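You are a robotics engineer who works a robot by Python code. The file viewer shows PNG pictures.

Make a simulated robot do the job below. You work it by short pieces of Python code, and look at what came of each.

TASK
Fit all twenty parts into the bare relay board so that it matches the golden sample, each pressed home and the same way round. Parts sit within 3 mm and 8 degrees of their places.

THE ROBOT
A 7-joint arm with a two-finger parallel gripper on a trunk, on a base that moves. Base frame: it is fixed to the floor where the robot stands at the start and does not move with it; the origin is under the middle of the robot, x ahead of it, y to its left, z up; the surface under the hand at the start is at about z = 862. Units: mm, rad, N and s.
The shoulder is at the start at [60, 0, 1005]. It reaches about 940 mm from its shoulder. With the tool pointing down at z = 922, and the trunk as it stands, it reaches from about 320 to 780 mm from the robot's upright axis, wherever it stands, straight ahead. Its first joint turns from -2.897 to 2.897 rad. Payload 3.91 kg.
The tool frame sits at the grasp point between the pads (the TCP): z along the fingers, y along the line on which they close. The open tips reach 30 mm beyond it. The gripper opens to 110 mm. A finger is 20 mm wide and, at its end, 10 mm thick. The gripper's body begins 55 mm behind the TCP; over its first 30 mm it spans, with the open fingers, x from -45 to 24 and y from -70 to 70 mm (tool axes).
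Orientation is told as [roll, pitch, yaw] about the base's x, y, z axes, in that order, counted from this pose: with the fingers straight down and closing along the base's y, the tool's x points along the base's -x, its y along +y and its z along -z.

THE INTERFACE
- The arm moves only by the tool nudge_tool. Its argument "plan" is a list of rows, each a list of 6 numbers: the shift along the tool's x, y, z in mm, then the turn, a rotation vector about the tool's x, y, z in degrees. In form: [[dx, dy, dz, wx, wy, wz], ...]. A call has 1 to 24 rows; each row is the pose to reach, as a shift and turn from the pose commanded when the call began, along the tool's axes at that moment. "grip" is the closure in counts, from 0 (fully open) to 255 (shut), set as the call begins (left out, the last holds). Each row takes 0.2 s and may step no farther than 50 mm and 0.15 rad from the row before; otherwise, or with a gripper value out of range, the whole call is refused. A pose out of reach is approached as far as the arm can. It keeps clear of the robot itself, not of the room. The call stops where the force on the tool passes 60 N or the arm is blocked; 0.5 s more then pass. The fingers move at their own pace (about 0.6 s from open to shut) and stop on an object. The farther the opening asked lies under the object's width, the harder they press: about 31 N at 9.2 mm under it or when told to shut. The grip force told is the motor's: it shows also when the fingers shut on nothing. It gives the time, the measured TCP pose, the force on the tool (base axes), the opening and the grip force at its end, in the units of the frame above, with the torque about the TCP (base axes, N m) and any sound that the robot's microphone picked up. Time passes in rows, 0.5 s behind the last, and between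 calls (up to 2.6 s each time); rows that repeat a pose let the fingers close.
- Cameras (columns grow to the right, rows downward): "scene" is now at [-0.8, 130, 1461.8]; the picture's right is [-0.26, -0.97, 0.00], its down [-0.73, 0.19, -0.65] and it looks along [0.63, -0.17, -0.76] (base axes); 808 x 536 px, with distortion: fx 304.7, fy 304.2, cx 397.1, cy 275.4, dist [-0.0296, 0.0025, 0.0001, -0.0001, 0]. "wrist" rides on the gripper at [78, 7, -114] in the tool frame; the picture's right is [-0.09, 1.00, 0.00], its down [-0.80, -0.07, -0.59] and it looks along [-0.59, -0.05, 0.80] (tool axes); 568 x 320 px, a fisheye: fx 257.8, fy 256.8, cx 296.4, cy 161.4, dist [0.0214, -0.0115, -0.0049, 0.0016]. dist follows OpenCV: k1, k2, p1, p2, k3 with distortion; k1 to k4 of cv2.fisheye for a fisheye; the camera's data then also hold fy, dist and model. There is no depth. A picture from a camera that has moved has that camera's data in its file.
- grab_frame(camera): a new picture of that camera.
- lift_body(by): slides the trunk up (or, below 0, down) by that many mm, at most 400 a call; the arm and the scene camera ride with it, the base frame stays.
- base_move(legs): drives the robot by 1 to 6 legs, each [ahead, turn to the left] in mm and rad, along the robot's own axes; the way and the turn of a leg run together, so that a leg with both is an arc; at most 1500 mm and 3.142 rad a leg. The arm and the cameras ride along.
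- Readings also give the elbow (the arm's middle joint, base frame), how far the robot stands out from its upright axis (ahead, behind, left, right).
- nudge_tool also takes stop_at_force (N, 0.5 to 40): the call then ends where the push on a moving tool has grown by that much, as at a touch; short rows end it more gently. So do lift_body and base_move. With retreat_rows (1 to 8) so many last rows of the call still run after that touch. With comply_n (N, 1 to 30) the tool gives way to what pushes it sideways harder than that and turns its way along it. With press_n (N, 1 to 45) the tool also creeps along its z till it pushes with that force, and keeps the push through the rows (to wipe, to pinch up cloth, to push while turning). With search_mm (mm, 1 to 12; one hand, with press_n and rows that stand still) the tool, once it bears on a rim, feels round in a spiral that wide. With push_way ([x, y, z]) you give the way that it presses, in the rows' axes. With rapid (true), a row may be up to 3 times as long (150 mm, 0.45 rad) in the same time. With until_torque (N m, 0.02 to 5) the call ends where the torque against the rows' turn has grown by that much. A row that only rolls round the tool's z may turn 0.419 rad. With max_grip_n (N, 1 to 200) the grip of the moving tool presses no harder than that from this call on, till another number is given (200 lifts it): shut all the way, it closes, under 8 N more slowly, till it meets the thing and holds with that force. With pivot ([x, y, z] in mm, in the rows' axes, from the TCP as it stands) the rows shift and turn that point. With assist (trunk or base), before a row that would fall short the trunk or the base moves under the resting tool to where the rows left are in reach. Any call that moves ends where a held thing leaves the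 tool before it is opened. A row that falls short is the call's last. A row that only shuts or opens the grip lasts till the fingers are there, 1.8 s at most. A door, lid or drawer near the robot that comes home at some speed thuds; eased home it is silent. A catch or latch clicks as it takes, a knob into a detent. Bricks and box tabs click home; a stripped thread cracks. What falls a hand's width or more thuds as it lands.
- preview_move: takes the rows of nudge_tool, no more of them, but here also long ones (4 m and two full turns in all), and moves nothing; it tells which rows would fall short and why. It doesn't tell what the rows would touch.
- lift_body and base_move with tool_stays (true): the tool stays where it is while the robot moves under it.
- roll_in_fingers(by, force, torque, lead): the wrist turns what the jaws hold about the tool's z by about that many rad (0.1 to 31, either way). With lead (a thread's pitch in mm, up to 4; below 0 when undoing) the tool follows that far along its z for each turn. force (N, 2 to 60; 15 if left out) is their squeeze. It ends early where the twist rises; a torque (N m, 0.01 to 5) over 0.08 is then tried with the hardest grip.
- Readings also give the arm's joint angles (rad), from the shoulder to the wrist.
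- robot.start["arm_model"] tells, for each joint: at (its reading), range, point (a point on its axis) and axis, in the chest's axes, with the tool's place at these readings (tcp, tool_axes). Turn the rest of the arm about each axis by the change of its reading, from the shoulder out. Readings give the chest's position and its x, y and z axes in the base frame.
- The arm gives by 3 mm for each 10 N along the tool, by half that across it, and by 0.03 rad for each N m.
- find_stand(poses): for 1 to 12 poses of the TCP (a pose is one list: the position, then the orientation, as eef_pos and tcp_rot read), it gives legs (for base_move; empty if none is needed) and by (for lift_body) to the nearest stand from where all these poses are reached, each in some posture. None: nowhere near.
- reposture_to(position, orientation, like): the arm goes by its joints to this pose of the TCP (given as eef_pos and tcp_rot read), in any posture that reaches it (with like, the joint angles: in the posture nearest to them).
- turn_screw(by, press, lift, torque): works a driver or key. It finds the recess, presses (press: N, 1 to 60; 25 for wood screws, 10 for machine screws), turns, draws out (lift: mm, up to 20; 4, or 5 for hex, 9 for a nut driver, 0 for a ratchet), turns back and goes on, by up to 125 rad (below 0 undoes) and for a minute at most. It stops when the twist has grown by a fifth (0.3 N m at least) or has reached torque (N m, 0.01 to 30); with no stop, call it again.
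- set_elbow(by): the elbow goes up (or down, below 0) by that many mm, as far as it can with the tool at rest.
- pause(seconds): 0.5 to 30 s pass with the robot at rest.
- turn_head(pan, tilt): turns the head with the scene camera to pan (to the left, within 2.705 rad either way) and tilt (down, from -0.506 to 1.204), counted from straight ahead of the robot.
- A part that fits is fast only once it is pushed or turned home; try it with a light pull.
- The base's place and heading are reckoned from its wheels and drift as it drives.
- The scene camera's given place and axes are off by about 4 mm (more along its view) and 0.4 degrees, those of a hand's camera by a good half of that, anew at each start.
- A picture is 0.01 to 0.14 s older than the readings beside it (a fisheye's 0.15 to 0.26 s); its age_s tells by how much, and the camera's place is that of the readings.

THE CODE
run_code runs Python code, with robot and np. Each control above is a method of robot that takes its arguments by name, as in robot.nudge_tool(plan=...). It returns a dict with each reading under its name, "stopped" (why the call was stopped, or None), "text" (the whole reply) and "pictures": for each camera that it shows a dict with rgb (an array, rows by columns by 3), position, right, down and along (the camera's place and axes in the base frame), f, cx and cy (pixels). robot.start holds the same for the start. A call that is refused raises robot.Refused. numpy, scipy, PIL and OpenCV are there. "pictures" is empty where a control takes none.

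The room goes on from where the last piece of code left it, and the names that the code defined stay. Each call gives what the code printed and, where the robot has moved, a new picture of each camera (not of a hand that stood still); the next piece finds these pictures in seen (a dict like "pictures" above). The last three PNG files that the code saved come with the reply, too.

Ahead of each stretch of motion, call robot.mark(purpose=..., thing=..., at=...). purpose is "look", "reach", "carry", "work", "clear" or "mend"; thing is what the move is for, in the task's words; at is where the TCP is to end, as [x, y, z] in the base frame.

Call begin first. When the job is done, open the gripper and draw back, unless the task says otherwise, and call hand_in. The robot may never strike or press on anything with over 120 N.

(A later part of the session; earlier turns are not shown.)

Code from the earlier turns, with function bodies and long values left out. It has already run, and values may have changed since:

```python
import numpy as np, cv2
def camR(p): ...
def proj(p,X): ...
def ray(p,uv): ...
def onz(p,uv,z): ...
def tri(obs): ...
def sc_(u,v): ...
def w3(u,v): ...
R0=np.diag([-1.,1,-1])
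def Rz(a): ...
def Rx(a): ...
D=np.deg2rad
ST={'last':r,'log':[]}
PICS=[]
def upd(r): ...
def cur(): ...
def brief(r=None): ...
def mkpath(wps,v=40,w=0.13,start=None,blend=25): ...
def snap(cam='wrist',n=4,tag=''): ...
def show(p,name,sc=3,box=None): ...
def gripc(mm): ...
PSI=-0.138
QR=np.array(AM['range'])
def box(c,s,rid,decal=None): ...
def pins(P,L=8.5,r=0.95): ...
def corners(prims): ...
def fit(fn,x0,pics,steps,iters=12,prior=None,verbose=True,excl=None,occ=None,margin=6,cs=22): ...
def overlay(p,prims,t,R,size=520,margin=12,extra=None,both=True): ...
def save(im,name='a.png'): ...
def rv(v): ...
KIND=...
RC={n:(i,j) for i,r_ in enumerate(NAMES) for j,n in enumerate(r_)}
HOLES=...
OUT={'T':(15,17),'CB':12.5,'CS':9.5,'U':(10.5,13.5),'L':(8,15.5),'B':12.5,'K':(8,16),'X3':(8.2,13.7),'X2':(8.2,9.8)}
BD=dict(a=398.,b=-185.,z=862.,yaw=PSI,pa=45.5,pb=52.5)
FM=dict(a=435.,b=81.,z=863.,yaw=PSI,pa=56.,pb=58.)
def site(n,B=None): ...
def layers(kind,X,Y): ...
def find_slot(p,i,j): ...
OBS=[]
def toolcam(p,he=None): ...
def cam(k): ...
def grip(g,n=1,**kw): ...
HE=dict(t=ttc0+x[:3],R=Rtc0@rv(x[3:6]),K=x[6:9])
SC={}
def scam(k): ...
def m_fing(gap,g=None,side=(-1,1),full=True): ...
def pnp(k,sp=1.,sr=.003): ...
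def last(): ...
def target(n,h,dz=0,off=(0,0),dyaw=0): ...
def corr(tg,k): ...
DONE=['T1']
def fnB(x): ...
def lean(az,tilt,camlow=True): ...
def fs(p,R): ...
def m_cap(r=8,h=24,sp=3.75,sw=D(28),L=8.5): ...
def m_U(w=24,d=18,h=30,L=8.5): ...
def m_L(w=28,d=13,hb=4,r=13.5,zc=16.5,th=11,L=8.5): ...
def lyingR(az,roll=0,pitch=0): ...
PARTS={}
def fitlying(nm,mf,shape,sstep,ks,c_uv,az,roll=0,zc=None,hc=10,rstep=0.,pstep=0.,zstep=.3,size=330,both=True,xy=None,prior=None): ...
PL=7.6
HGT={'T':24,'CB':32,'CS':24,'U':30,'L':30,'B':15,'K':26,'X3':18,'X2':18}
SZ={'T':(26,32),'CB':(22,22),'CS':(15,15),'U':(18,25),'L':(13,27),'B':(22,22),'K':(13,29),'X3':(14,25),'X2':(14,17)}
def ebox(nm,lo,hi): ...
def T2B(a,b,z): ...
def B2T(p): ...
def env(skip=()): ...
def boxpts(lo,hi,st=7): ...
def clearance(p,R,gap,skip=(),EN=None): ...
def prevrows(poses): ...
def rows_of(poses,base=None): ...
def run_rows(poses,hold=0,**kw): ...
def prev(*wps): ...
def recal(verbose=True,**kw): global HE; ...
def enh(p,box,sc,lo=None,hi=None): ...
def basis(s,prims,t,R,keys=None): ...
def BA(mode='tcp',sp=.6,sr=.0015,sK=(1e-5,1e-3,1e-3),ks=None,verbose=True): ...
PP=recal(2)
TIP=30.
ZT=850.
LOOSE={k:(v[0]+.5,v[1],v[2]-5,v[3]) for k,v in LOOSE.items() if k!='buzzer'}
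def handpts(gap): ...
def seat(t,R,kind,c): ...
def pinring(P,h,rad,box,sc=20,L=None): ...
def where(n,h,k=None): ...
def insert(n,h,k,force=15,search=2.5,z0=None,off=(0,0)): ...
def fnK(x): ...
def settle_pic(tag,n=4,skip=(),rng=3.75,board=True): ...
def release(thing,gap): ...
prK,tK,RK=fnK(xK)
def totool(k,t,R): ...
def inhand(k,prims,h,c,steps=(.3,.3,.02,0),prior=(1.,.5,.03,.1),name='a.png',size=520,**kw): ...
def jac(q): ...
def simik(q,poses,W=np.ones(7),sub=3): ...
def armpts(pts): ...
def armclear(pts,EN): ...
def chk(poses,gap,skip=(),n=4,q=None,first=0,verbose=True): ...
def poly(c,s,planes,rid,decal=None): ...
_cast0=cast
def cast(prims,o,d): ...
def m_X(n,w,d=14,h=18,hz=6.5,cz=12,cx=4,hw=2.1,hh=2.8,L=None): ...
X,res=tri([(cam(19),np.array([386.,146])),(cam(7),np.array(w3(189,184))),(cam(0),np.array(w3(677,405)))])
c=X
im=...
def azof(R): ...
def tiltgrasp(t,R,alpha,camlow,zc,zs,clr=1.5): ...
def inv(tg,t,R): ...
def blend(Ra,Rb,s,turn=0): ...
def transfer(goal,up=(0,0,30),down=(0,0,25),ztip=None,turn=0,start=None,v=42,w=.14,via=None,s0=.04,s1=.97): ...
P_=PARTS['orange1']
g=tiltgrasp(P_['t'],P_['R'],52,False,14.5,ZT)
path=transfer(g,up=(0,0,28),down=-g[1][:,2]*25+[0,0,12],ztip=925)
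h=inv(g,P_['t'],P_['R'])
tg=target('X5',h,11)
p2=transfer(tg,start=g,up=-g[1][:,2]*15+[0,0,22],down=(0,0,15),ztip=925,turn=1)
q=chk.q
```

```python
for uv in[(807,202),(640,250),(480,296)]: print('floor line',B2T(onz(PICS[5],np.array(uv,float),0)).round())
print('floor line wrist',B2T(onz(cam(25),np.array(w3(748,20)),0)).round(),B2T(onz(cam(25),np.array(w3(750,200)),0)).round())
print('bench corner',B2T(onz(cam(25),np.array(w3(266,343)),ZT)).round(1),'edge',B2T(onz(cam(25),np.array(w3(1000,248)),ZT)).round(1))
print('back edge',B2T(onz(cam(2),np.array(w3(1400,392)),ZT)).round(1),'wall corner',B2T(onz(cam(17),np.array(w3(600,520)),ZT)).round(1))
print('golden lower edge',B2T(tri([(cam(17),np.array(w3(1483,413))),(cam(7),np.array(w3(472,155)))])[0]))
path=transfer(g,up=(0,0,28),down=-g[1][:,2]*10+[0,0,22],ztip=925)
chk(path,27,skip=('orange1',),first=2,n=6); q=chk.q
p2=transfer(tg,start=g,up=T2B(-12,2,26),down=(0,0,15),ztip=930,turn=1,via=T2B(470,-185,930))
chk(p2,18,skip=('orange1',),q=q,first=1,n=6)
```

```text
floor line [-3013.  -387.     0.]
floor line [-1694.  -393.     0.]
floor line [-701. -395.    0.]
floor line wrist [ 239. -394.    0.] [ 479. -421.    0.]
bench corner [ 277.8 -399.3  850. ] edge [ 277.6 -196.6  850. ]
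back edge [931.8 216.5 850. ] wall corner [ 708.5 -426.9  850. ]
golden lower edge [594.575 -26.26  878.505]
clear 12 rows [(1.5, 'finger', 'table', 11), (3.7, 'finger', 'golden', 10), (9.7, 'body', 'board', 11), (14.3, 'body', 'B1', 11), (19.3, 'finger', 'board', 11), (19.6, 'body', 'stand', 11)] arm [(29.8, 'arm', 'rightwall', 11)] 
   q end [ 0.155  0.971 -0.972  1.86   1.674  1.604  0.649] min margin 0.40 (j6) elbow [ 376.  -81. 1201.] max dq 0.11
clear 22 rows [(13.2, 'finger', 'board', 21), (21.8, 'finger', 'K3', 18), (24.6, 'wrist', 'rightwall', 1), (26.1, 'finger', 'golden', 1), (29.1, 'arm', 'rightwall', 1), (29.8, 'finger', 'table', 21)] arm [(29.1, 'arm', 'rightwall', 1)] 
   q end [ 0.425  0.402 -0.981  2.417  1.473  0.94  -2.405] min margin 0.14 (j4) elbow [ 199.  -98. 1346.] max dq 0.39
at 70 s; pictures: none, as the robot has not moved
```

```python
def move(path,gap=None,hold=2,**kw):
    if gap is not None: kw['grip']=gripc(gap)
    r=run_rows(path,hold=hold,**kw); brief(r); return r
def okpath(path,gap,skip=(),first=1,minc=1.,n=4):
    c=chk(path,gap,skip=skip,first=first,n=n)
    idx=np.unique(np.linspace(0,len(path)-1,min(24,len(path))).round().astype(int))
    t=robot.preview_move(plan=rows_of([path[i] for i in idx]))['text']
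    ok='every row is in reach' in t
    if not ok: print(t)
    return ok and c>=minc
pre=(g[0]-g[1][:,2]*18+[0,0,10],g[1])
path=transfer(pre,up=(0,0,28),down=-g[1][:,2]*8+[0,0,10],ztip=925)
if okpath(path,30,('orange1',),first=2):
    release('red relay K3',38); robot.mark(purpose='reach',thing='orange terminal',at=list(g[0]))
    move(path[:3],hold=0) if False else None
    move(path,gap=None)
    k=settle_pic('orange1 pre',board=False); show(PICS[k],'a.png',3)
    save(overlay(cam(k),P_['prims'],P_['t'],P_['R']),'b.png')
```

```text
clear 12 rows [(12.0, 'finger', 'golden', 11), (14.8, 'wrist', 'rightwall', 11), (19.8, 'arm', 'rightwall', 11), (22.0, 'body', 'B1', 11)] arm [(19.8, 'arm', 'rightwall', 11)] 
   q end [ 0.168  0.932 -0.997  1.862  1.628  1.623  0.661] min margin 0.38 (j6) elbow [ 366.  -84. 1214.] max dq 0.10
released: gap 37.8 F [0.0, 0.2, 0.0] []
t 73.6 pos [507.0, -284.2, 897.9] rot [0.003, 0.907, -2.495] F [0.26, 0.33, -0.16] T [0.0, -0.02, 0.02] gap 37.8 gf 0.2 stop None
   q [0.171, 0.93, -0.991, 1.866, 1.627, 1.618, 0.654] elbow [364.9, -84.5, 1216.1]
   >> joints allow a turn about the tool's z of: [2.269, -3.665]
pic 28 wrist orange1 pre
28 slots 17 
pnp 28 17 [0.802 0.312 1.208] [ 0.827  0.224 -1.627] rms 0.10
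at 74 s; pictures: scene, wrist, a.png, b.png
```

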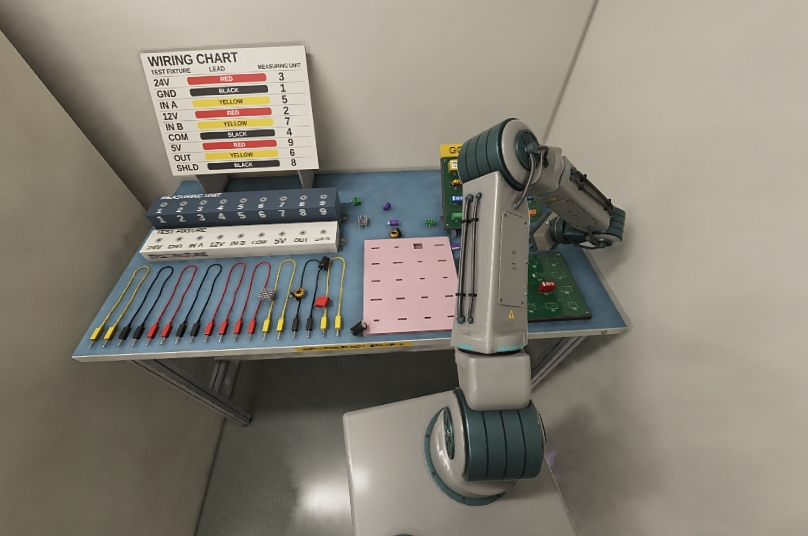

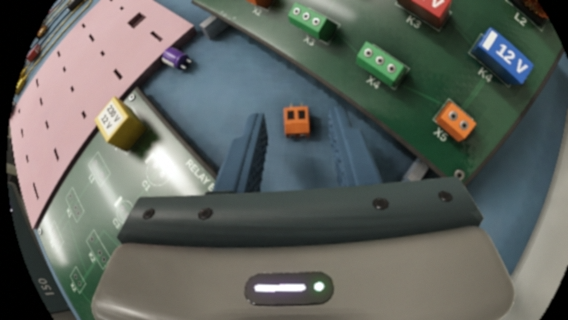

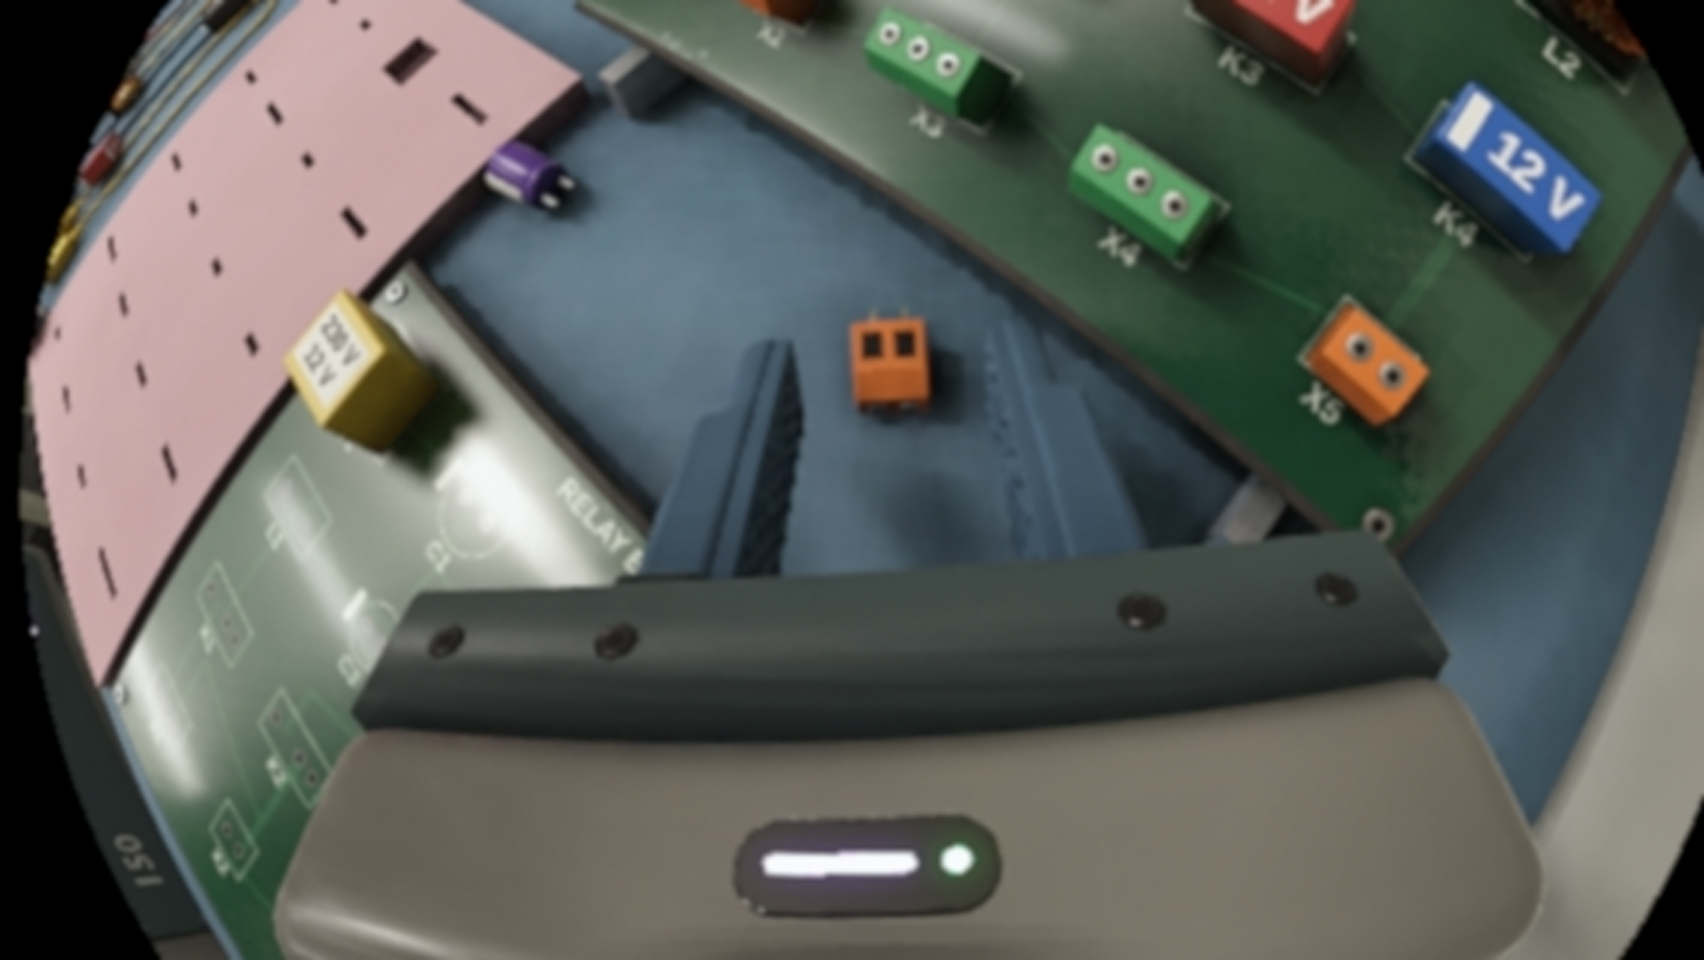

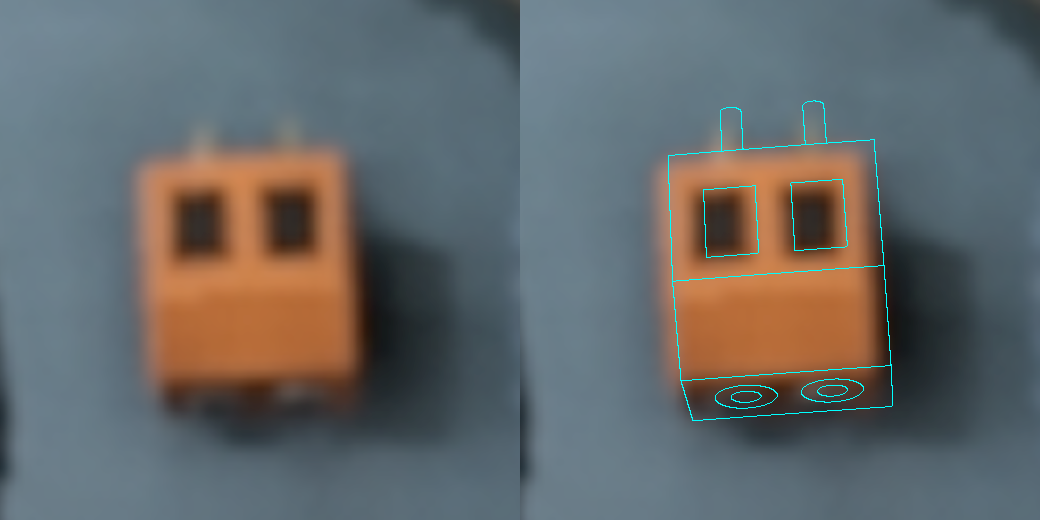

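```python
MOD={'X2':m_X(2,17.6,13.8,19.6,6.9,12.1,4,2.2,3.2,7.3),'X3':m_X(3,25,13.8,19.6,6.9,12.1,4,2.2,3.2,7.3),'K':prK}
HGT.update(X2=20,X3=20)
def refit(nm,ks,hc=10,spin=0,pitch=0,z=0,occ=True,name='a.png',size=420,roll=0,prims=None,prior=(4,4,1,.3,.4,.1,.1)):
    """world pose again: x,y,(z), turn about the vertical, (spin about own axis), (pitch), (roll)"""
    P_=PARTS[nm]; prims=prims or P_['prims']; t0,R0_=P_['t'],P_['R']; c=np.array([0,0,hc]); pc=t0+R0_@c; pics=[cam(k) for k in ks]
    hz=np.cross([0,0,1.],R0_[:,2]); hz=hz/np.linalg.norm(hz) if np.linalg.norm(hz)>.3 else R0_[:,1]
    def fn(x): R=Rz(x[3])@rv(hz*x[5])@R0_@Rz(x[4])@Rx(x[6]); return prims,pc+x[:3]-R@c,R
    def oc(V):
        tt,Rt=V.p['position']-camR(V.p).T@HE['R'].T@HE['t'],camR(V.p).T@HE['R'].T
        ID,_,dep=cast(m_fing(V.p['gap']),HE['t'],V.d@Rt); return ID,dep
    x=fit(fn,np.zeros(7),pics,[.3,.3,z,.02,spin,pitch,roll],prior=prior,occ=oc if occ else None,verbose=False,iters=20)
    _,t,R=fn(x); P_.update(t=t,R=R,prims=prims)
    print(nm,'moved',x[:3],'az %.1f spin %.1f pitch %.1f roll %.1f'%tuple(np.rad2deg(x[3:])),'sd',np.rad2deg(fit.sd[3:]).round(1),'cost %.0f'%fit.cost,'| c',B2T(t+R@c).round(1),'az %.1f'%np.rad2deg(azof(R)),'y axis up %.1f'%np.rad2deg(np.arcsin(R[2,1])),'front up' if R[2,0]<0 else 'back up')
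    im=np.hstack([overlay(p,prims,t,R,size=size,margin=7) for p in pics[:2]])
    if name: save(im,name)
    return im
refit('orange1',[28],prims=MOD['X2']); P_=PARTS['orange1']
g=tiltgrasp(P_['t'],P_['R'],52,False,14.5,ZT)
path=[corr((g[0]+d,g[1]),28) for d in(-g[1][:,2]*13+[0,0,6],-g[1][:,2]*6+[0,0,2],-g[1][:,2]*1.5,0)]
chk(path,28,('orange1',))
move(path,gap=28)
k=settle_pic('orange1 open',board=False); refit('orange1',[k,28],name='a.png')
h0=seat(*totool(k,P_['t'],P_['R']),'box',(0,0,13)); print(h0,totool(k,P_['t'],P_['R'])[0], inv(g,P_['t'],P_['R'])[0])
grip(255)
if 15<ST['last']['finger_gap']<19:
    LOOSE.pop('orange1'); tg=target('X5',h0,11)
    path=transfer(tg,up=T2B(-12,2,26),down=(0,0,15),ztip=930,turn=1,via=T2B(470,-185,930))
    if okpath(path,18):
        robot.mark(purpose='carry',thing='orange terminal X5',at=list(target('X5',h0,0)[0]))
        move(path); k=settle_pic('X5 over holes',skip=['X5']); h1=inhand(k,MOD['X2'],h0,(0,0,13),name='b.png'); where('X5',h1,k)
```

```text
orange1 moved [-0.915  0.406  0.   ] az -1.3 spin 0.0 pitch 0.0 roll 0.0 sd [0.3 0.  0.  0. ] cost 47 | c [ 565.7 -186.1  857.3] az -136.7 y axis up 0.0 front up
clear 4 rows [(0.3, 'finger', 'table', 3), (8.4, 'body', 'board', 3), (9.6, 'finger', 'golden', 0), (11.1, 'body', 'B1', 2)] arm [(25.4, 'arm', 'rightwall', 0)] 
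   q end [ 0.157  0.96  -0.962  1.88   1.68   1.584  0.645] min margin 0.41 (j6) elbow [ 374.  -81. 1205.] max dq 0.02
t 74.8 pos [516.3, -274.4, 879.4] rot [0.002, 0.906, -2.524] F [-0.39, -0.22, -0.08] T [-0.01, -0.03, 0.0] gap 28.1 gf 0.1 stop None
   q [0.159, 0.951, -0.958, 1.887, 1.676, 1.576, 0.644] elbow [373.2, -81.3, 1211.8]
   >> joints allow a turn about the tool's z of: [2.269, -3.665]
pic 29 wrist orange1 open
29 slots 16 
pnp 29 16 [-0.161 -0.581  0.022] [-0.174 -1.044  0.392] rms 0.08
orange1 moved [0.087 0.185 0.   ] az 0.1 spin 0.0 pitch 0.0 roll 0.0 sd [0.2 0.  0.  0. ] cost 45 | c [ 565.8 -185.9  857.3] az -136.6 y axis up 0.0 front up
(array([ 2.751,  0.   , 39.477]), array([[-0.788, -0.   , -0.616],
       [-0.   ,  1.   , -0.   ],
       [ 0.616, -0.   , -0.788]])) [ 2.751  0.099 39.477] [ 3.575 -0.118 38.021]
t 75.4 pos [516.3, -274.5, 879.3] rot [0.002, 0.906, -2.524] F [-0.28, -0.4, 0.06] T [0.03, -0.01, -0.03] gap 16.3 gf 30.9 stop None
   q [0.159, 0.951, -0.958, 1.887, 1.677, 1.576, 0.644] elbow [373.2, -81.3, 1211.8]
   >> joints allow a turn about the tool's z of: [2.269, -3.665]
clear 22 rows [(14.0, 'finger', 'board', 21), (22.7, 'finger', 'K3', 18), (27.4, 'wrist', 'rightwall', 1), (28.1, 'finger', 'golden', 1)] arm [(32.1, 'arm', 'rightwall', 1)] 
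   q end [ 0.447  0.389 -0.96   2.419  1.465  0.928 -2.407] min margin 0.14 (j4) elbow [ 194.  -99. 1348.] max dq 0.41
t 80.3 pos [270.7, -331.1, 910.7] rot [0.003, -0.662, -0.149] F [0.28, 0.14, -0.2] T [-0.03, 0.02, 0.04] gap 15.7 gf 31.7 stop None
   q [0.461, 0.398, -0.949, 2.416, 1.468, 0.93, -2.409] elbow [193.5, -99.8, 1349.8]
   >> joints allow a turn about the tool's z of: [5.411, -0.524]
pic 30 wrist X5 over holes
30 slots 1 C1(2.1,1.0;0.52) U1(3.4,0.0;0.45) C3(1.2,1.8;0.49) X1(0.8,-0.1;0.49) X3(1.3,0.7;0.41) X4(2.0,0.9;0.46)
pnp 30 7 [-0.957 -0.629 -0.664] [4.572 1.508 0.701] rms 0.38
in hand: dx 0.15 dz 0.51 pitch -4.7 spin 0.0 sd [0.2   0.319] [0.823 0.   ] cost 30 t [ 2.035  0.    40.606]
X5 base at [ 1.429 -2.223 10.143] pin tips [ 2.017 -2.174  2.566] rot deg [ 0.375 -4.439 -0.188]
at 80 s; pictures: scene, wrist, a.png, b.png
```

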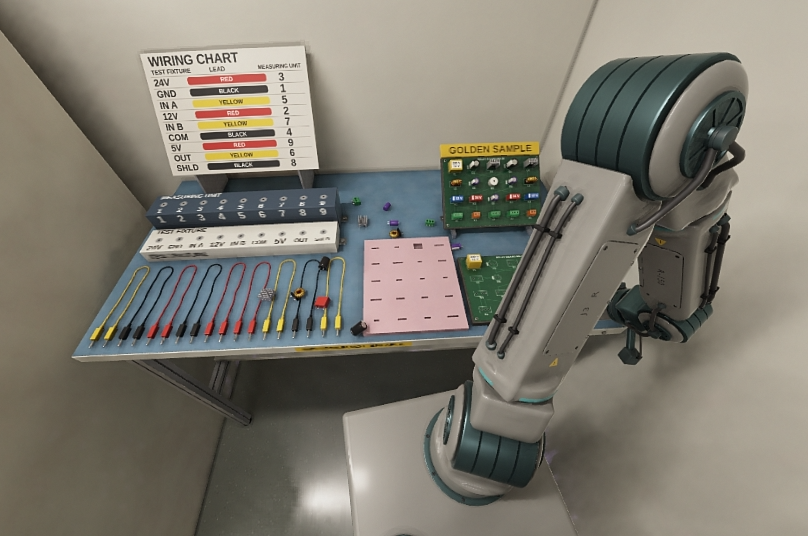

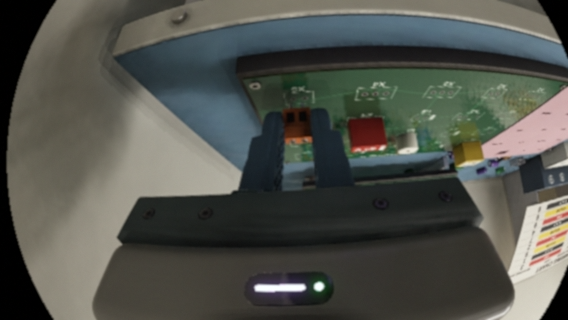

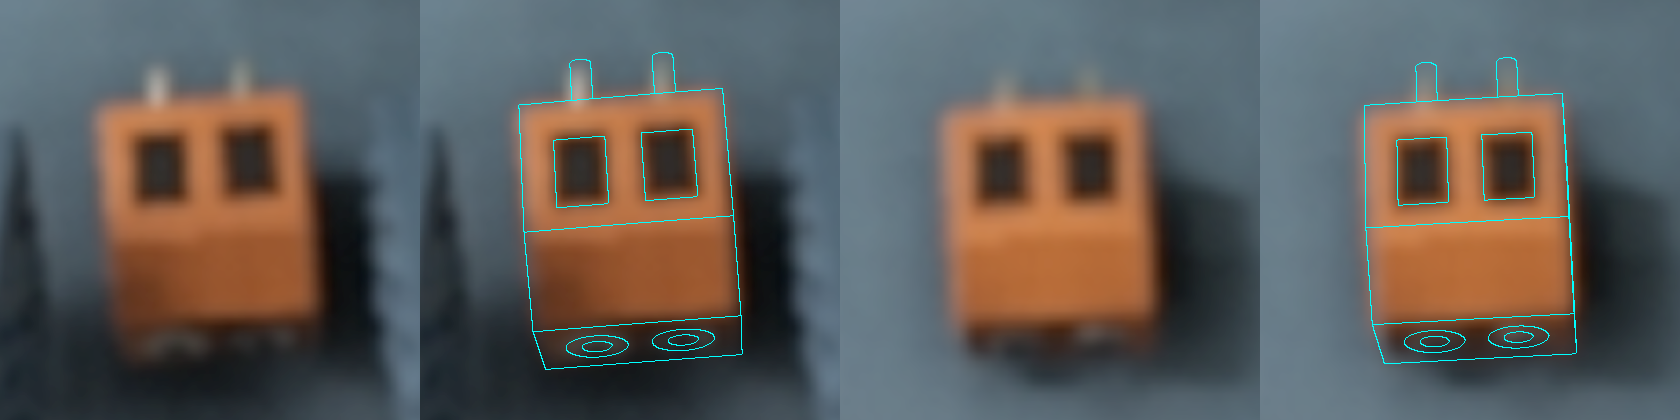

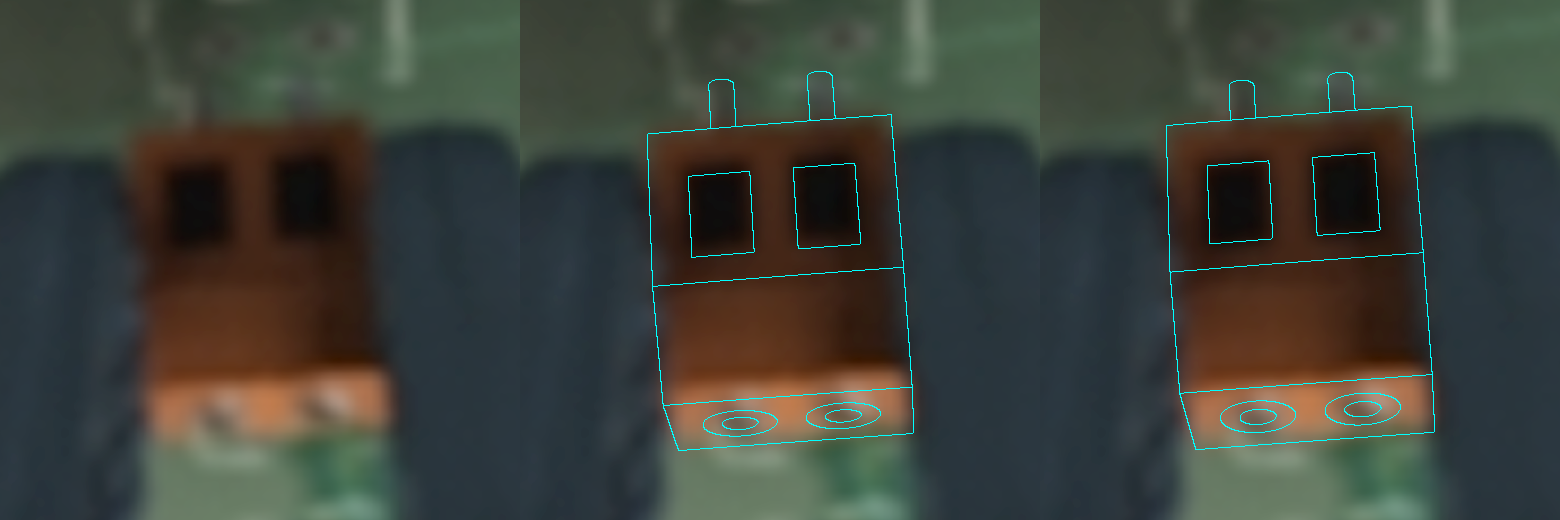

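```python
UU,VV=np.meshgrid(np.arange(568.),np.arange(320.))
BODY=np.zeros((320,568),np.uint8)
cv2.fillPoly(BODY,[np.array([[0,320],[85,320],[90,290],[115,235],[133,192],[300,185],[465,173],[486,218],[518,290],[568,320]])],1)
BODY|=(PICS[0]['rgb'].max(2)<8).astype(np.uint8)&(np.hypot(UU-290,VV-161)>250)
def occmask(k,held=None):
    p=cam(k); tc=toolcam(PICS[k]); d=ray(tc,np.stack([UU,VV],-1).reshape(-1,2))
    m=cast(m_fing(PICS[k]['gap']),tc['position'],d)[0]>0
    if held is not None:
        pr,(t,R)=held; m|=cast(pr,R.T@(tc['position']-t),d@R)[0]>0
    d=ray(p,np.stack([UU,VV],-1).reshape(-1,2)); Rb=Rz(BD['yaw'])
    pr=[box(Rb.T@site(n)+[0,0,HGT[KIND[n]]/2],[*SZ[KIND[n]],HGT[KIND[n]]],1) for n in DONE]
    m|=cast(pr,Rb.T@p['position'],d@Rb)[0]>0
    return cv2.dilate(m.reshape(320,568).astype(np.uint8)|BODY,np.ones((5,5),np.uint8))>0
def find_fp(p,n,rng=5,c=None,mask=None):
    c=site(n) if c is None else c;k=KIND[n];o=OUT[k];hx,hy=(o,o) if np.isscalar(o) else o
    H,W=p['rgb'].shape[:2]; yaw=BD['yaw']; ss=3
    uv=proj(p,np.array([[i*(hx+rng+1),j*(hy+rng+1),0] for i in(-1,1) for j in(-1,1)])@Rz(yaw).T+c); u0=proj(p,c)
    if not np.isfinite(uv).all() or not(3<u0[0]<W-3 and 2<u0[1]<H-3): return None
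    x0,y0=np.maximum(np.floor(uv.min(0)).astype(int),0);x1,y1=np.minimum(np.ceil(uv.max(0)).astype(int)+1,[W,H])
    U,V=np.meshgrid(x0-.5+(np.arange((x1-x0)*ss)+.5)/ss,y0-.5+(np.arange((y1-y0)*ss)+.5)/ss)
    Q=(onz(p,np.stack([U,V],-1),c[2])-c)@Rz(yaw); X,Y=Q[...,0],Q[...,1]
    def dn(a): return cv2.GaussianBlur(cv2.resize(a.astype(np.float32),(x1-x0,y1-y0),interpolation=cv2.INTER_AREA),(0,0),.85).ravel()
    I=p['rgb'][y0:y1,x0:x1].reshape(-1,3).astype(float); x,y=dn(X),dn(Y)
    vis=np.ones(len(x)) if mask is None else (~mask[y0:y1,x0:x1]).ravel()*1.
    ins=(abs(x)<hx+1)&(abs(y)<hy+1)
    if ins.sum()<45 or (vis*ins).sum()<.45*ins.sum(): return None
    if mask is not None:
        hv=[not mask[int(np.clip(round(v),0,H-1)),int(np.clip(round(u),0,W-1))] for u,v in proj(p,c+np.array([[a,b,0] for a,b in HOLES[k]])@Rz(yaw).T)]
        if sum(hv)<1: return None
    I=np.stack([I.mean(1)*.5,I[:,0]-I[:,1]],1)*2
    def cost(dx,dy):
        w=np.clip((hx+1.2-abs(x-dx)),0,1)*np.clip((hy+1.2-abs(y-dy)),0,1)
        if np.isscalar(o): w=np.clip(o+1.2-np.hypot(x-dx,y-dy),0,1)
        B0=np.stack([np.ones_like(x),x/10,y/10],1); Bm=np.c_[B0,np.array([dn(l) for l in layers(k,X-dx,Y-dy)]).T]
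        sw=np.sqrt(w*vis)[:,None]
        C=np.linalg.lstsq(Bm*sw,I*sw,rcond=None)[0]; C0=np.linalg.lstsq(B0*sw,I*sw,rcond=None)[0]
        f=(((I-Bm@C)*sw)**2).sum()/((((I-B0@C0)*sw)**2).sum()+1e-9)
        return 1. if (C[5,0]<0 or C[4,1]<0 or C[3,0]>0) else f
    best=min((cost(a,b),a,b) for a in np.arange(-rng,rng+.1,1.25) for b in np.arange(-rng,rng+.1,1.25))
    for st in (.6,.3,.15,.07):
        best=min((cost(best[1]+a*st,best[2]+b*st),best[1]+a*st,best[2]+b*st) for a in(-1,0,1) for b in(-1,0,1))
    return proj(p,c+Rz(yaw)@np.array([best[1],best[2],0])),best
def locate(k,held=None,rng=3.75,thr=.66,board=True,sp=1.,sr=.003,verbose=True):
    for it in range(2):
        p=cam(k); mask=occmask(k,held); OBS[:]=[o for o in OBS if not(o[0]==k and o[1] in'bf')]; nb=[];ns=0
        for i in range(5):
            for j in range(4):
                if (i,j)==(0,2): continue
                uv=find_slot(p,i,j)
                if uv is not None and 0<=uv[1]<319 and not mask[int(uv[1]),int(uv[0])]: OBS.append((k,'f',(i,j),uv));ns+=1
        for n in (RC if board else ()):
            if n in DONE: continue
            o=find_fp(p,n,rng if it==0 else 1.25,mask=mask)
            if o is not None and o[1][0]<thr: OBS.append((k,'b',n,o[0]));nb.append('%s(%.1f,%.1f)'%(n,o[1][1],o[1][2]))
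        if ns+len(nb)<2: print('too few features'); return False
        import io,contextlib
        buf=io.StringIO()
        with contextlib.redirect_stdout(buf): pnp(k,sp,sr)
    if verbose: print(buf.getvalue().strip(),'| slots',ns,' '.join(nb))
    return True
def settle_pic(tag,held=None,n=4,board=True,**kw):
    P=snap(n=n,tag=tag); k=last(); locate(k,held,board=board,**kw); return k
def holes_on(k,n,prims,h,size=520,margin=10):
    p=toolcam(PICS[k]); im=overlay(p,prims,*h,size=size,margin=margin)
    uv=proj(p,corners(prims)@h[1].T+h[0]); c=(uv.min(0)+uv.max(0))/2; half=(uv.max(0)-uv.min(0)).max()/2+margin
    for a,b in HOLES[KIND[n]]:
        q=(proj(cam(k),site(n)+Rz(BD['yaw'])@[a,b,0])-c+half)/(2*half)*size
        cv2.circle(im,(int(q[0])+size,int(q[1])),4,(255,0,255),1)
    return im
locate(30,(MOD['X2'],h1),rng=5); where('X5',h1,30)
save(holes_on(30,'X5',MOD['X2'],h1))
```

```text
pnp 30 10 [-1.055 -0.487 -0.606] [4.459 0.356 0.717] rms 0.34 | slots 1 C1(-0.1,-0.3) L1(-0.6,-1.4) C3(-0.1,1.2) C5(0.7,0.1) X1(-0.4,-0.7) X2(-0.7,-0.9) X3(-0.3,-0.1) X4(0.5,0.2) X5(-0.1,-0.4)
X5 base at [ 1.349 -2.095 10.228] pin tips [ 1.946 -2.045  2.651] rot deg [ 0.378 -4.505 -0.187]
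at 80 s; pictures: a.png
```

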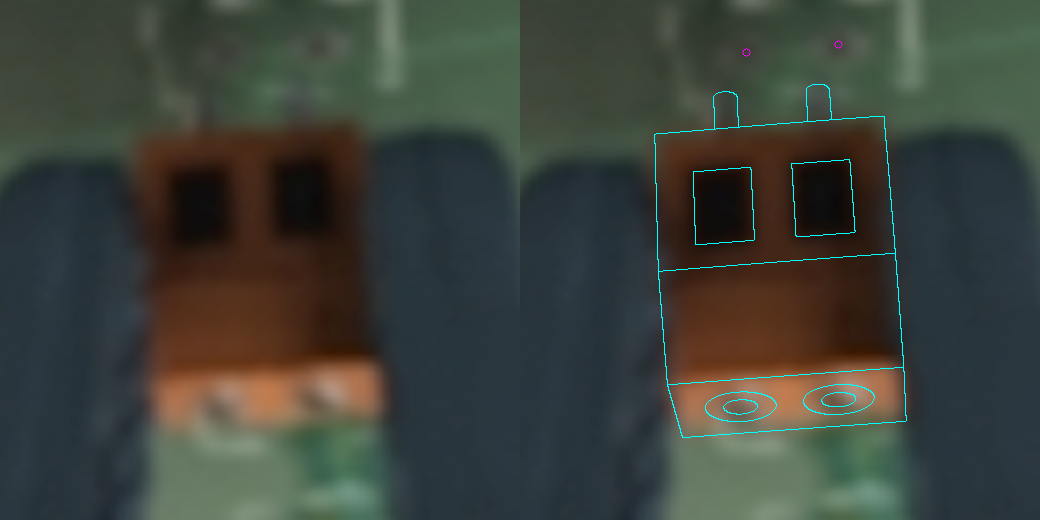

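```python
def insert(n,prims,h,k,force=15,search=3,off=(0,0),c=(0,0,12),pic=True):
    robot.mark(purpose='work',thing='press '+n+' home',at=list(target(n,h,0)[0]))
    z=where(n,h,k)[0][2]
    zs=[z-.3,z-.8]+list(np.arange(z-2,4.9,-1.5))
    r=run_rows([corr(target(n,h,dz,off),k) for dz in zs],stop_at_force=3); print('  lowered:',r['force'],(r['stopped'] or '')[:18]); where(n,h,k)
    R=cur()[1]; t0=ST['last']['clock']
    r=upd(robot.nudge_tool(plan=[[0]*6]*5,press_n=force,search_mm=search,push_way=list(map(float,R.T@[0,0,-1.])))); brief(r); print('  press took %.1f s'%(r['clock']-t0))
    kk=settle_pic(n+' pressed',(prims,h),verbose=False); h2=inhand(kk,prims,h,c,name=None,prior=(1,.7,.08,.1)); t,Rp=where(n,h2,kk)
    if pic: save(holes_on(kk,n,prims,h2,size=400),'a.png')
    return 'snap' in r['text'],h2,kk
ok,h2,k=insert('X5',MOD['X2'],h1,30)
```

```text
X5 base at [ 1.349 -2.095 10.228] pin tips [ 1.946 -2.045  2.651] rot deg [ 0.378 -4.505 -0.187]
  lowered: [0.6, -0.4, 0.4] stopped in row 5: 
X5 base at [-3.113  0.642  5.557] pin tips [-3.056  0.644 -2.043] rot deg [ 0.011 -0.437 -0.151]
t 87.1 pos [270.0, -327.5, 900.3] rot [-0.005, -0.62, -0.138] F [-0.84, 0.17, 7.69] T [0.01, 0.07, 0.05] gap 15.7 gf 31.1 stop stopped in row 5: it sank and bears again, or is held from two sides; the commanded pose is now the measured one
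   q [0.452, 0.412, -0.934, 2.414, 1.459, 0.894, -2.4] elbow [201.7, -101.5, 1346.7]
   >> joints allow a turn about the tool's z of: [5.411, -0.524]
   >> the tool went since the first touch: [0.9, -1.2, -7.3]
   >> heard: snap
   >> stopped in row 5: it sank and bears again, or is held from two sides; the commanded pose is now the measured one
  press took 5.3 s
pic 31 wrist X5 pressed
in hand: dx 0.39 dz -0.27 pitch 0.6 spin 0.0 sd [0.236 0.367] [0.754 0.   ] cost 26 t [ 2.538  0.    40.261]
X5 base at [-0.054 -0.117 -0.378] pin tips [ 0.136 -0.125 -7.976] rot deg [-0.063 -1.429  0.375]
at 87 s; pictures: scene, wrist, a.png
```

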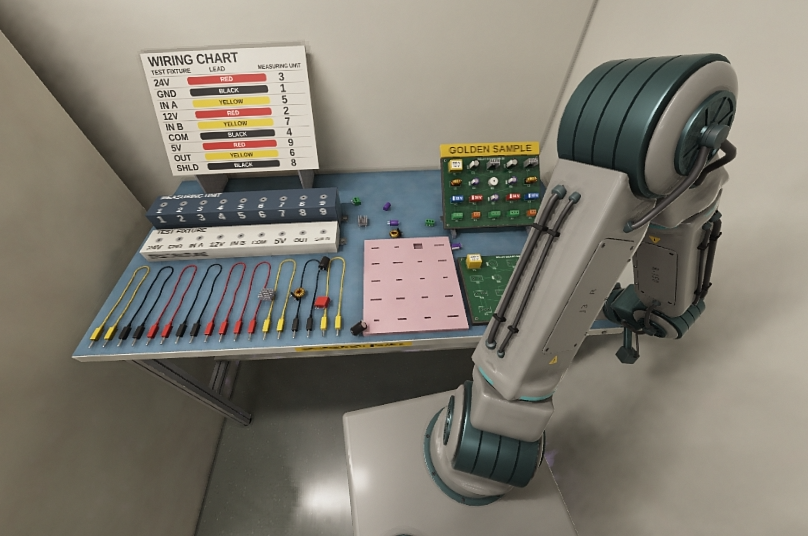

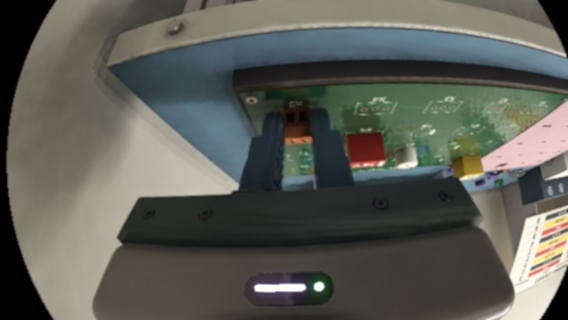

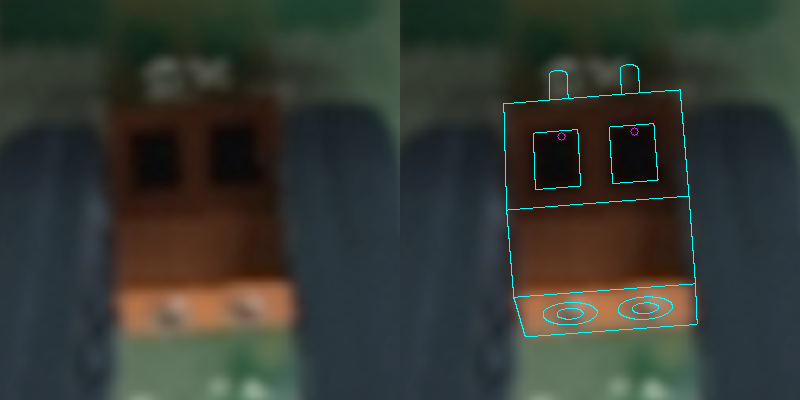

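```python
DONE.append('X5')
X,res=tri([(cam(28),np.array(w3(528,173))),(cam(12),np.array(w3(730,30)))]); print(B2T(X),res)
ims=[fitlying('purple1',lambda r,h,L,sw:m_cap(r,h,L=L,sw=sw),[7.2,24,7.4,.5],[.2,.3,.3,.04],[28,14,29,15,17],None,D(92)+PSI,roll=-.4,zc=857.3,hc=12,rstep=.05,xy=X[:2],size=400)]
X,res=tri([(cam(0),np.array(w3(1406,43))),(cam(6),np.array(w3(1627,121))),(scam(1),np.array(sc_(531,797)))]); print(B2T(X),res)
def fnC(x):
    R=rv([x[3],x[4],0])@Rz(x[5]); return m_cap(x[6],x[7],5,L=7.4),x[:3]-R@[0,0,x[7]],R
pics=[cam(9),cam(0),cam(6),scam(1)]
xC=fit(fnC,[*X,.5,0,PSI-.9,11,32],pics,[.3,.3,.3,.03,.03,.06,.2,.3],prior=[4,4,4,.5,.5,1,.3,1.5],iters=30)
ims.append(np.hstack([overlay(p,*fnC(xC),size=400,margin=6,both=False) for p in pics]))
save(np.vstack(ims)); print(B2T(xC[:3]),B2T(fnC(xC)[2][:,2]),B2T(fnC(xC)[2][:,1]))
```

```text
[544.287 -51.702 858.475] [array([-1.1,  0.7]), array([ 0.1, -1.7])]
purple1 c(table) [545.2 -52.7 858.2] az(table) 97.3 roll -0.1 pitch 0.0 shape [ 8.48 24.4   6.07  0.53] sd [0.07 0.09 0.11] [0.2 1.2 0. ] cost 95
[309.284 194.466 880.624] [array([-0.4,  0.2]), array([0.9, 0.6]), array([0.4, 0.7])]
x [333.906 149.935 878.422   0.705   0.133  -1.123  12.3    30.497] 
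sd [0.153 0.159 0.215 0.013 0.01  0.015 0.12  0.331] cost 80.3 it 29
[310.106 194.443 878.422] [ 0.21  -0.623  0.753] [0.853 0.493 0.17 ]
at 87 s; pictures: a.png
```

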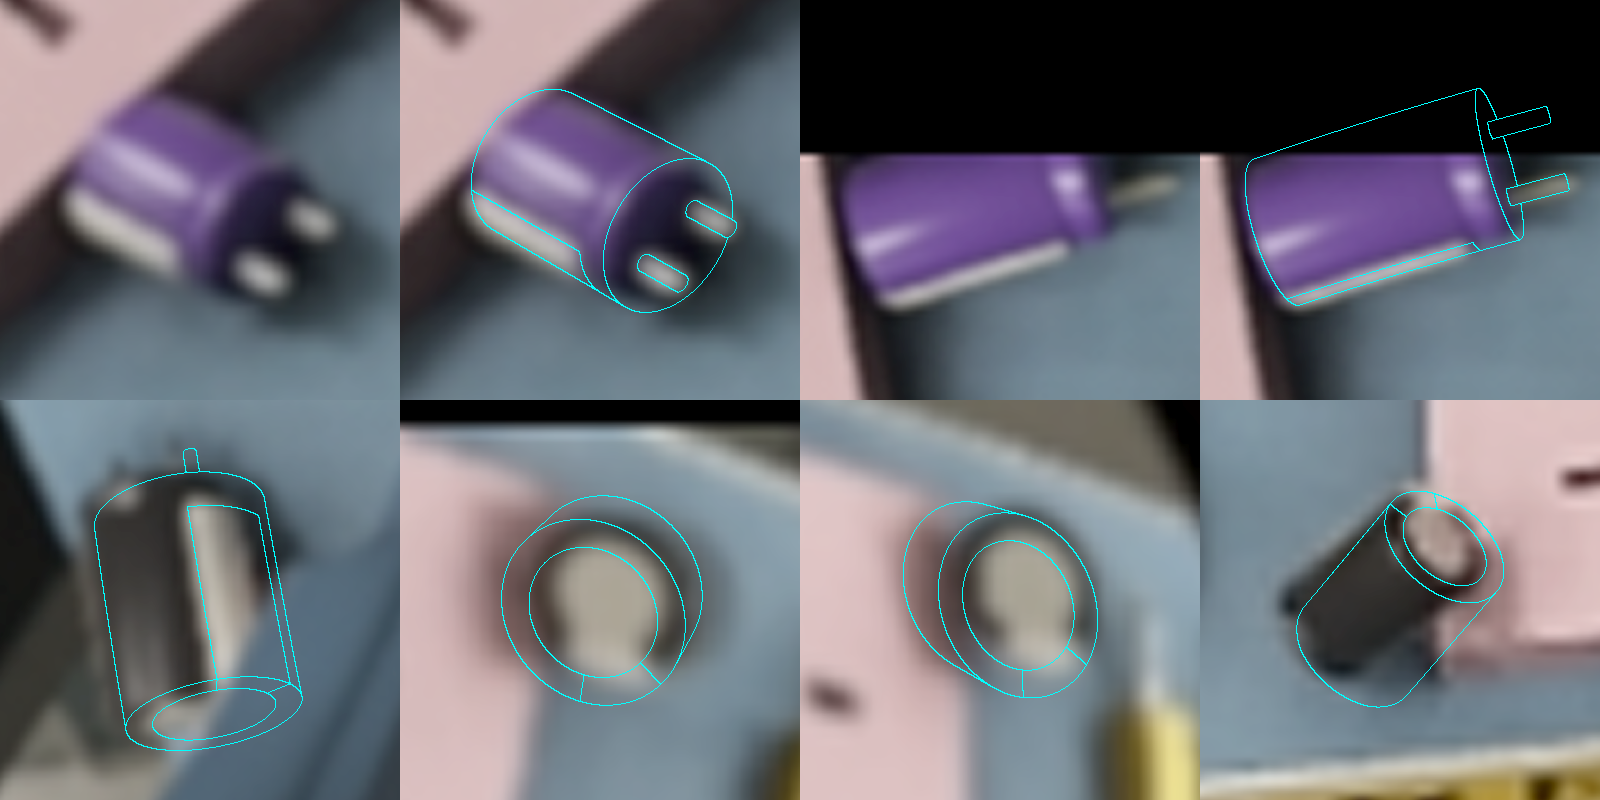

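```python
SC.clear()
MOD['CS']=m_cap(7.5,24,3.75,.52,7.3); MOD['CB']=m_cap(10.8,32,5,.5,7.3)
PARTS['purple1']['t']=PARTS['purple1']['t']+[0,0,857.5-858.2]
refit('purple1',[28,29,14,17,18],hc=12,spin=.05,prims=MOD['CS']); P_=PARTS['purple1']
for al in(50,54):
    g=tiltgrasp(P_['t'],P_['R'],al,False,16,ZT,clr=2.5)
    pre=(g[0]-g[1][:,2]*15+[0,0,14],g[1])
    path=transfer(pre,up=T2B(-12,0,28),down=(0,0,14),ztip=930,turn=1)
    chk(path+[g],26,('purple1',),first=2,n=6); q=chk.q
    h=inv(g,P_['t'],P_['R'])
    for n in('C4','C3'):
        p2=transfer(target(n,h,11),start=g,up=(0,0,28),down=(0,0,25),ztip=930); chk(p2,15,('purple1',),q=q,first=1)
```

```text
purple1 moved [-0.674  0.712  0.   ] az 2.8 spin 4.3 pitch 0.0 roll 0.0 sd [0.2 0.8 0.  0. ] cost 98 | c [544.5 -52.1 857.5] az 100.1 y axis up 4.2 front up
clear 19 rows [(-1.7, 'finger', 'foam', 18), (-1.0, 'finger', 'stand', 18), (2.5, 'finger', 'table', 18), (13.0, 'finger', 'board', 18), (17.0, 'finger', 'golden', 18), (18.0, 'body', 'foam', 18)] arm [(64.0, 'arm', 'rightwall', 2)] 
   q end [-0.883  0.976 -1.063  1.962 -0.111  0.602 -1.441] min margin 0.19 (j4) elbow [ 291.  230. 1203.] max dq 0.19
clear 19 rows [(14.1, 'finger', 'K3', 18), (14.1, 'finger', 'board', 18), (20.5, 'finger', 'stand', 1), (22.3, 'finger', 'B1', 18)] arm [(110.0, 'arm', 'rightwall', 16)] 
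   q end [ 0.204  0.349 -0.847  2.44   1.756  0.714 -2.315] min margin 0.13 (j4) elbow [ 203.  -59. 1353.] max dq 0.28
clear 19 rows [(14.1, 'finger', 'board', 18), (20.5, 'finger', 'stand', 1), (23.8, 'finger', 'B1', 18), (30.7, 'finger', 'table', 18)] arm [(142.8, 'arm', 'board', 18)] 
   q end [-0.245  0.211 -0.982  2.634  2.091  0.535 -2.448] min margin -0.07 (j4) elbow [ 163.   -6. 1372.] max dq 0.50
clear 19 rows [(-2.1, 'finger', 'foam', 18), (-0.8, 'finger', 'stand', 18), (2.5, 'finger', 'table', 18), (11.8, 'body', 'foam', 18), (13.2, 'finger', 'board', 18), (17.3, 'finger', 'golden', 18)] arm [(64.9, 'arm', 'rightwall', 2)] 
   q end [-0.917  1.033 -1.086  1.959 -0.133  0.61  -1.392] min margin 0.19 (j4) elbow [ 289.  246. 1184.] max dq 0.20
clear 19 rows [(15.2, 'finger', 'board', 18), (15.7, 'finger', 'K3', 18), (20.4, 'finger', 'stand', 1), (22.4, 'finger', 'B1', 18)] arm [(110.9, 'arm', 'rightwall', 16)] 
   q end [ 0.167  0.336 -0.862  2.406  1.621  0.65  -2.168] min margin 0.16 (j4) elbow [ 200.  -53. 1355.] max dq 0.27
clear 19 rows [(15.2, 'finger', 'board', 18), (20.4, 'finger', 'stand', 1), (24.0, 'finger', 'B1', 18), (31.8, 'finger', 'table', 18)] arm [(139.5, 'arm', 'foam', 1)] 
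   q end [-0.275  0.188 -0.989  2.594  1.919  0.438 -2.266] min margin -0.03 (j4) elbow [ 155.   -5. 1374.] max dq 0.51
at 87 s; pictures: a.png
```

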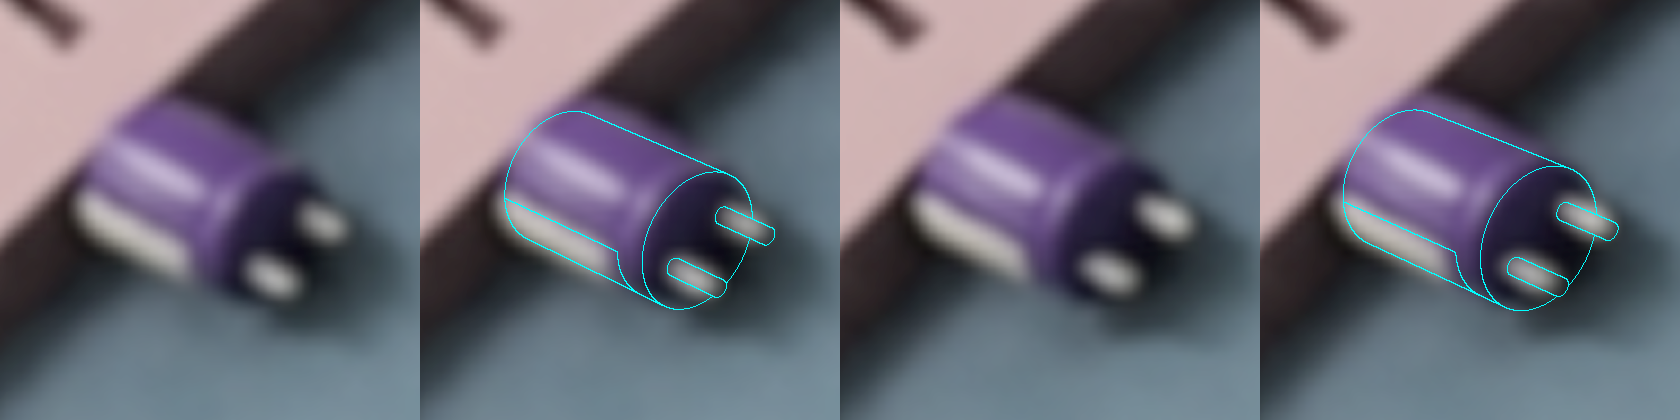

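```python
MOD['CS']=m_cap(8,24,3.75,.5,7.3); MOD['CB']=m_cap(11,32,5,.5,7.3); SZ['CS']=(16,16)
print('foam corner',B2T(onz(cam(28),np.array(w3(581,78)),FM['z'])),B2T(PP['fc2']),B2T(PP['fc1']),'near right',B2T(onz(cam(25),np.array(w3(1565,338)),FM['z'])))
print('foot',B2T(onz(cam(28),np.array(w3(633,117)),ZT)),B2T(tri([(cam(28),np.array(w3(601,78))),(cam(7),np.array(w3(447,120)))])[0]),B2T(onz(cam(7),np.array(w3(402,134)),ZT)))
print('board corners',B2T(onz(cam(28),np.array(w3(412,263)),BD['z'])),B2T(onz(cam(25),np.array(w3(484,431)),BD['z'])))
PARTS['purple1']['t']=PARTS['purple1']['t']+[0,0,.5]
refit('purple1',[28,29,17,18],hc=12,spin=.05,prims=MOD['CS'],name=None)
show(PICS[28],'a.png',10,(150,0,250,85))
```

```text
foam corner [580.431 -37.531 862.323] [581.966 -36.144 860.81 ] [582.317 198.305 862.626] near right [293.046 -35.738 862.323]
foot [583.473 -56.813 850.   ] [583.772 -43.6   861.504] [583.625 -70.966 850.   ]
board corners [500.329 -52.196 866.565] [ 305.18  -320.706  866.565]
purple1 moved [ 0.579 -0.468  0.   ] az -2.0 spin -2.6 pitch 0.0 roll 0.0 sd [0.4 0.9 0.  0. ] cost 101 | c [545.1 -52.5 858. ] az 98.1 y axis up 1.7 front up
at 87 s; pictures: a.png
```

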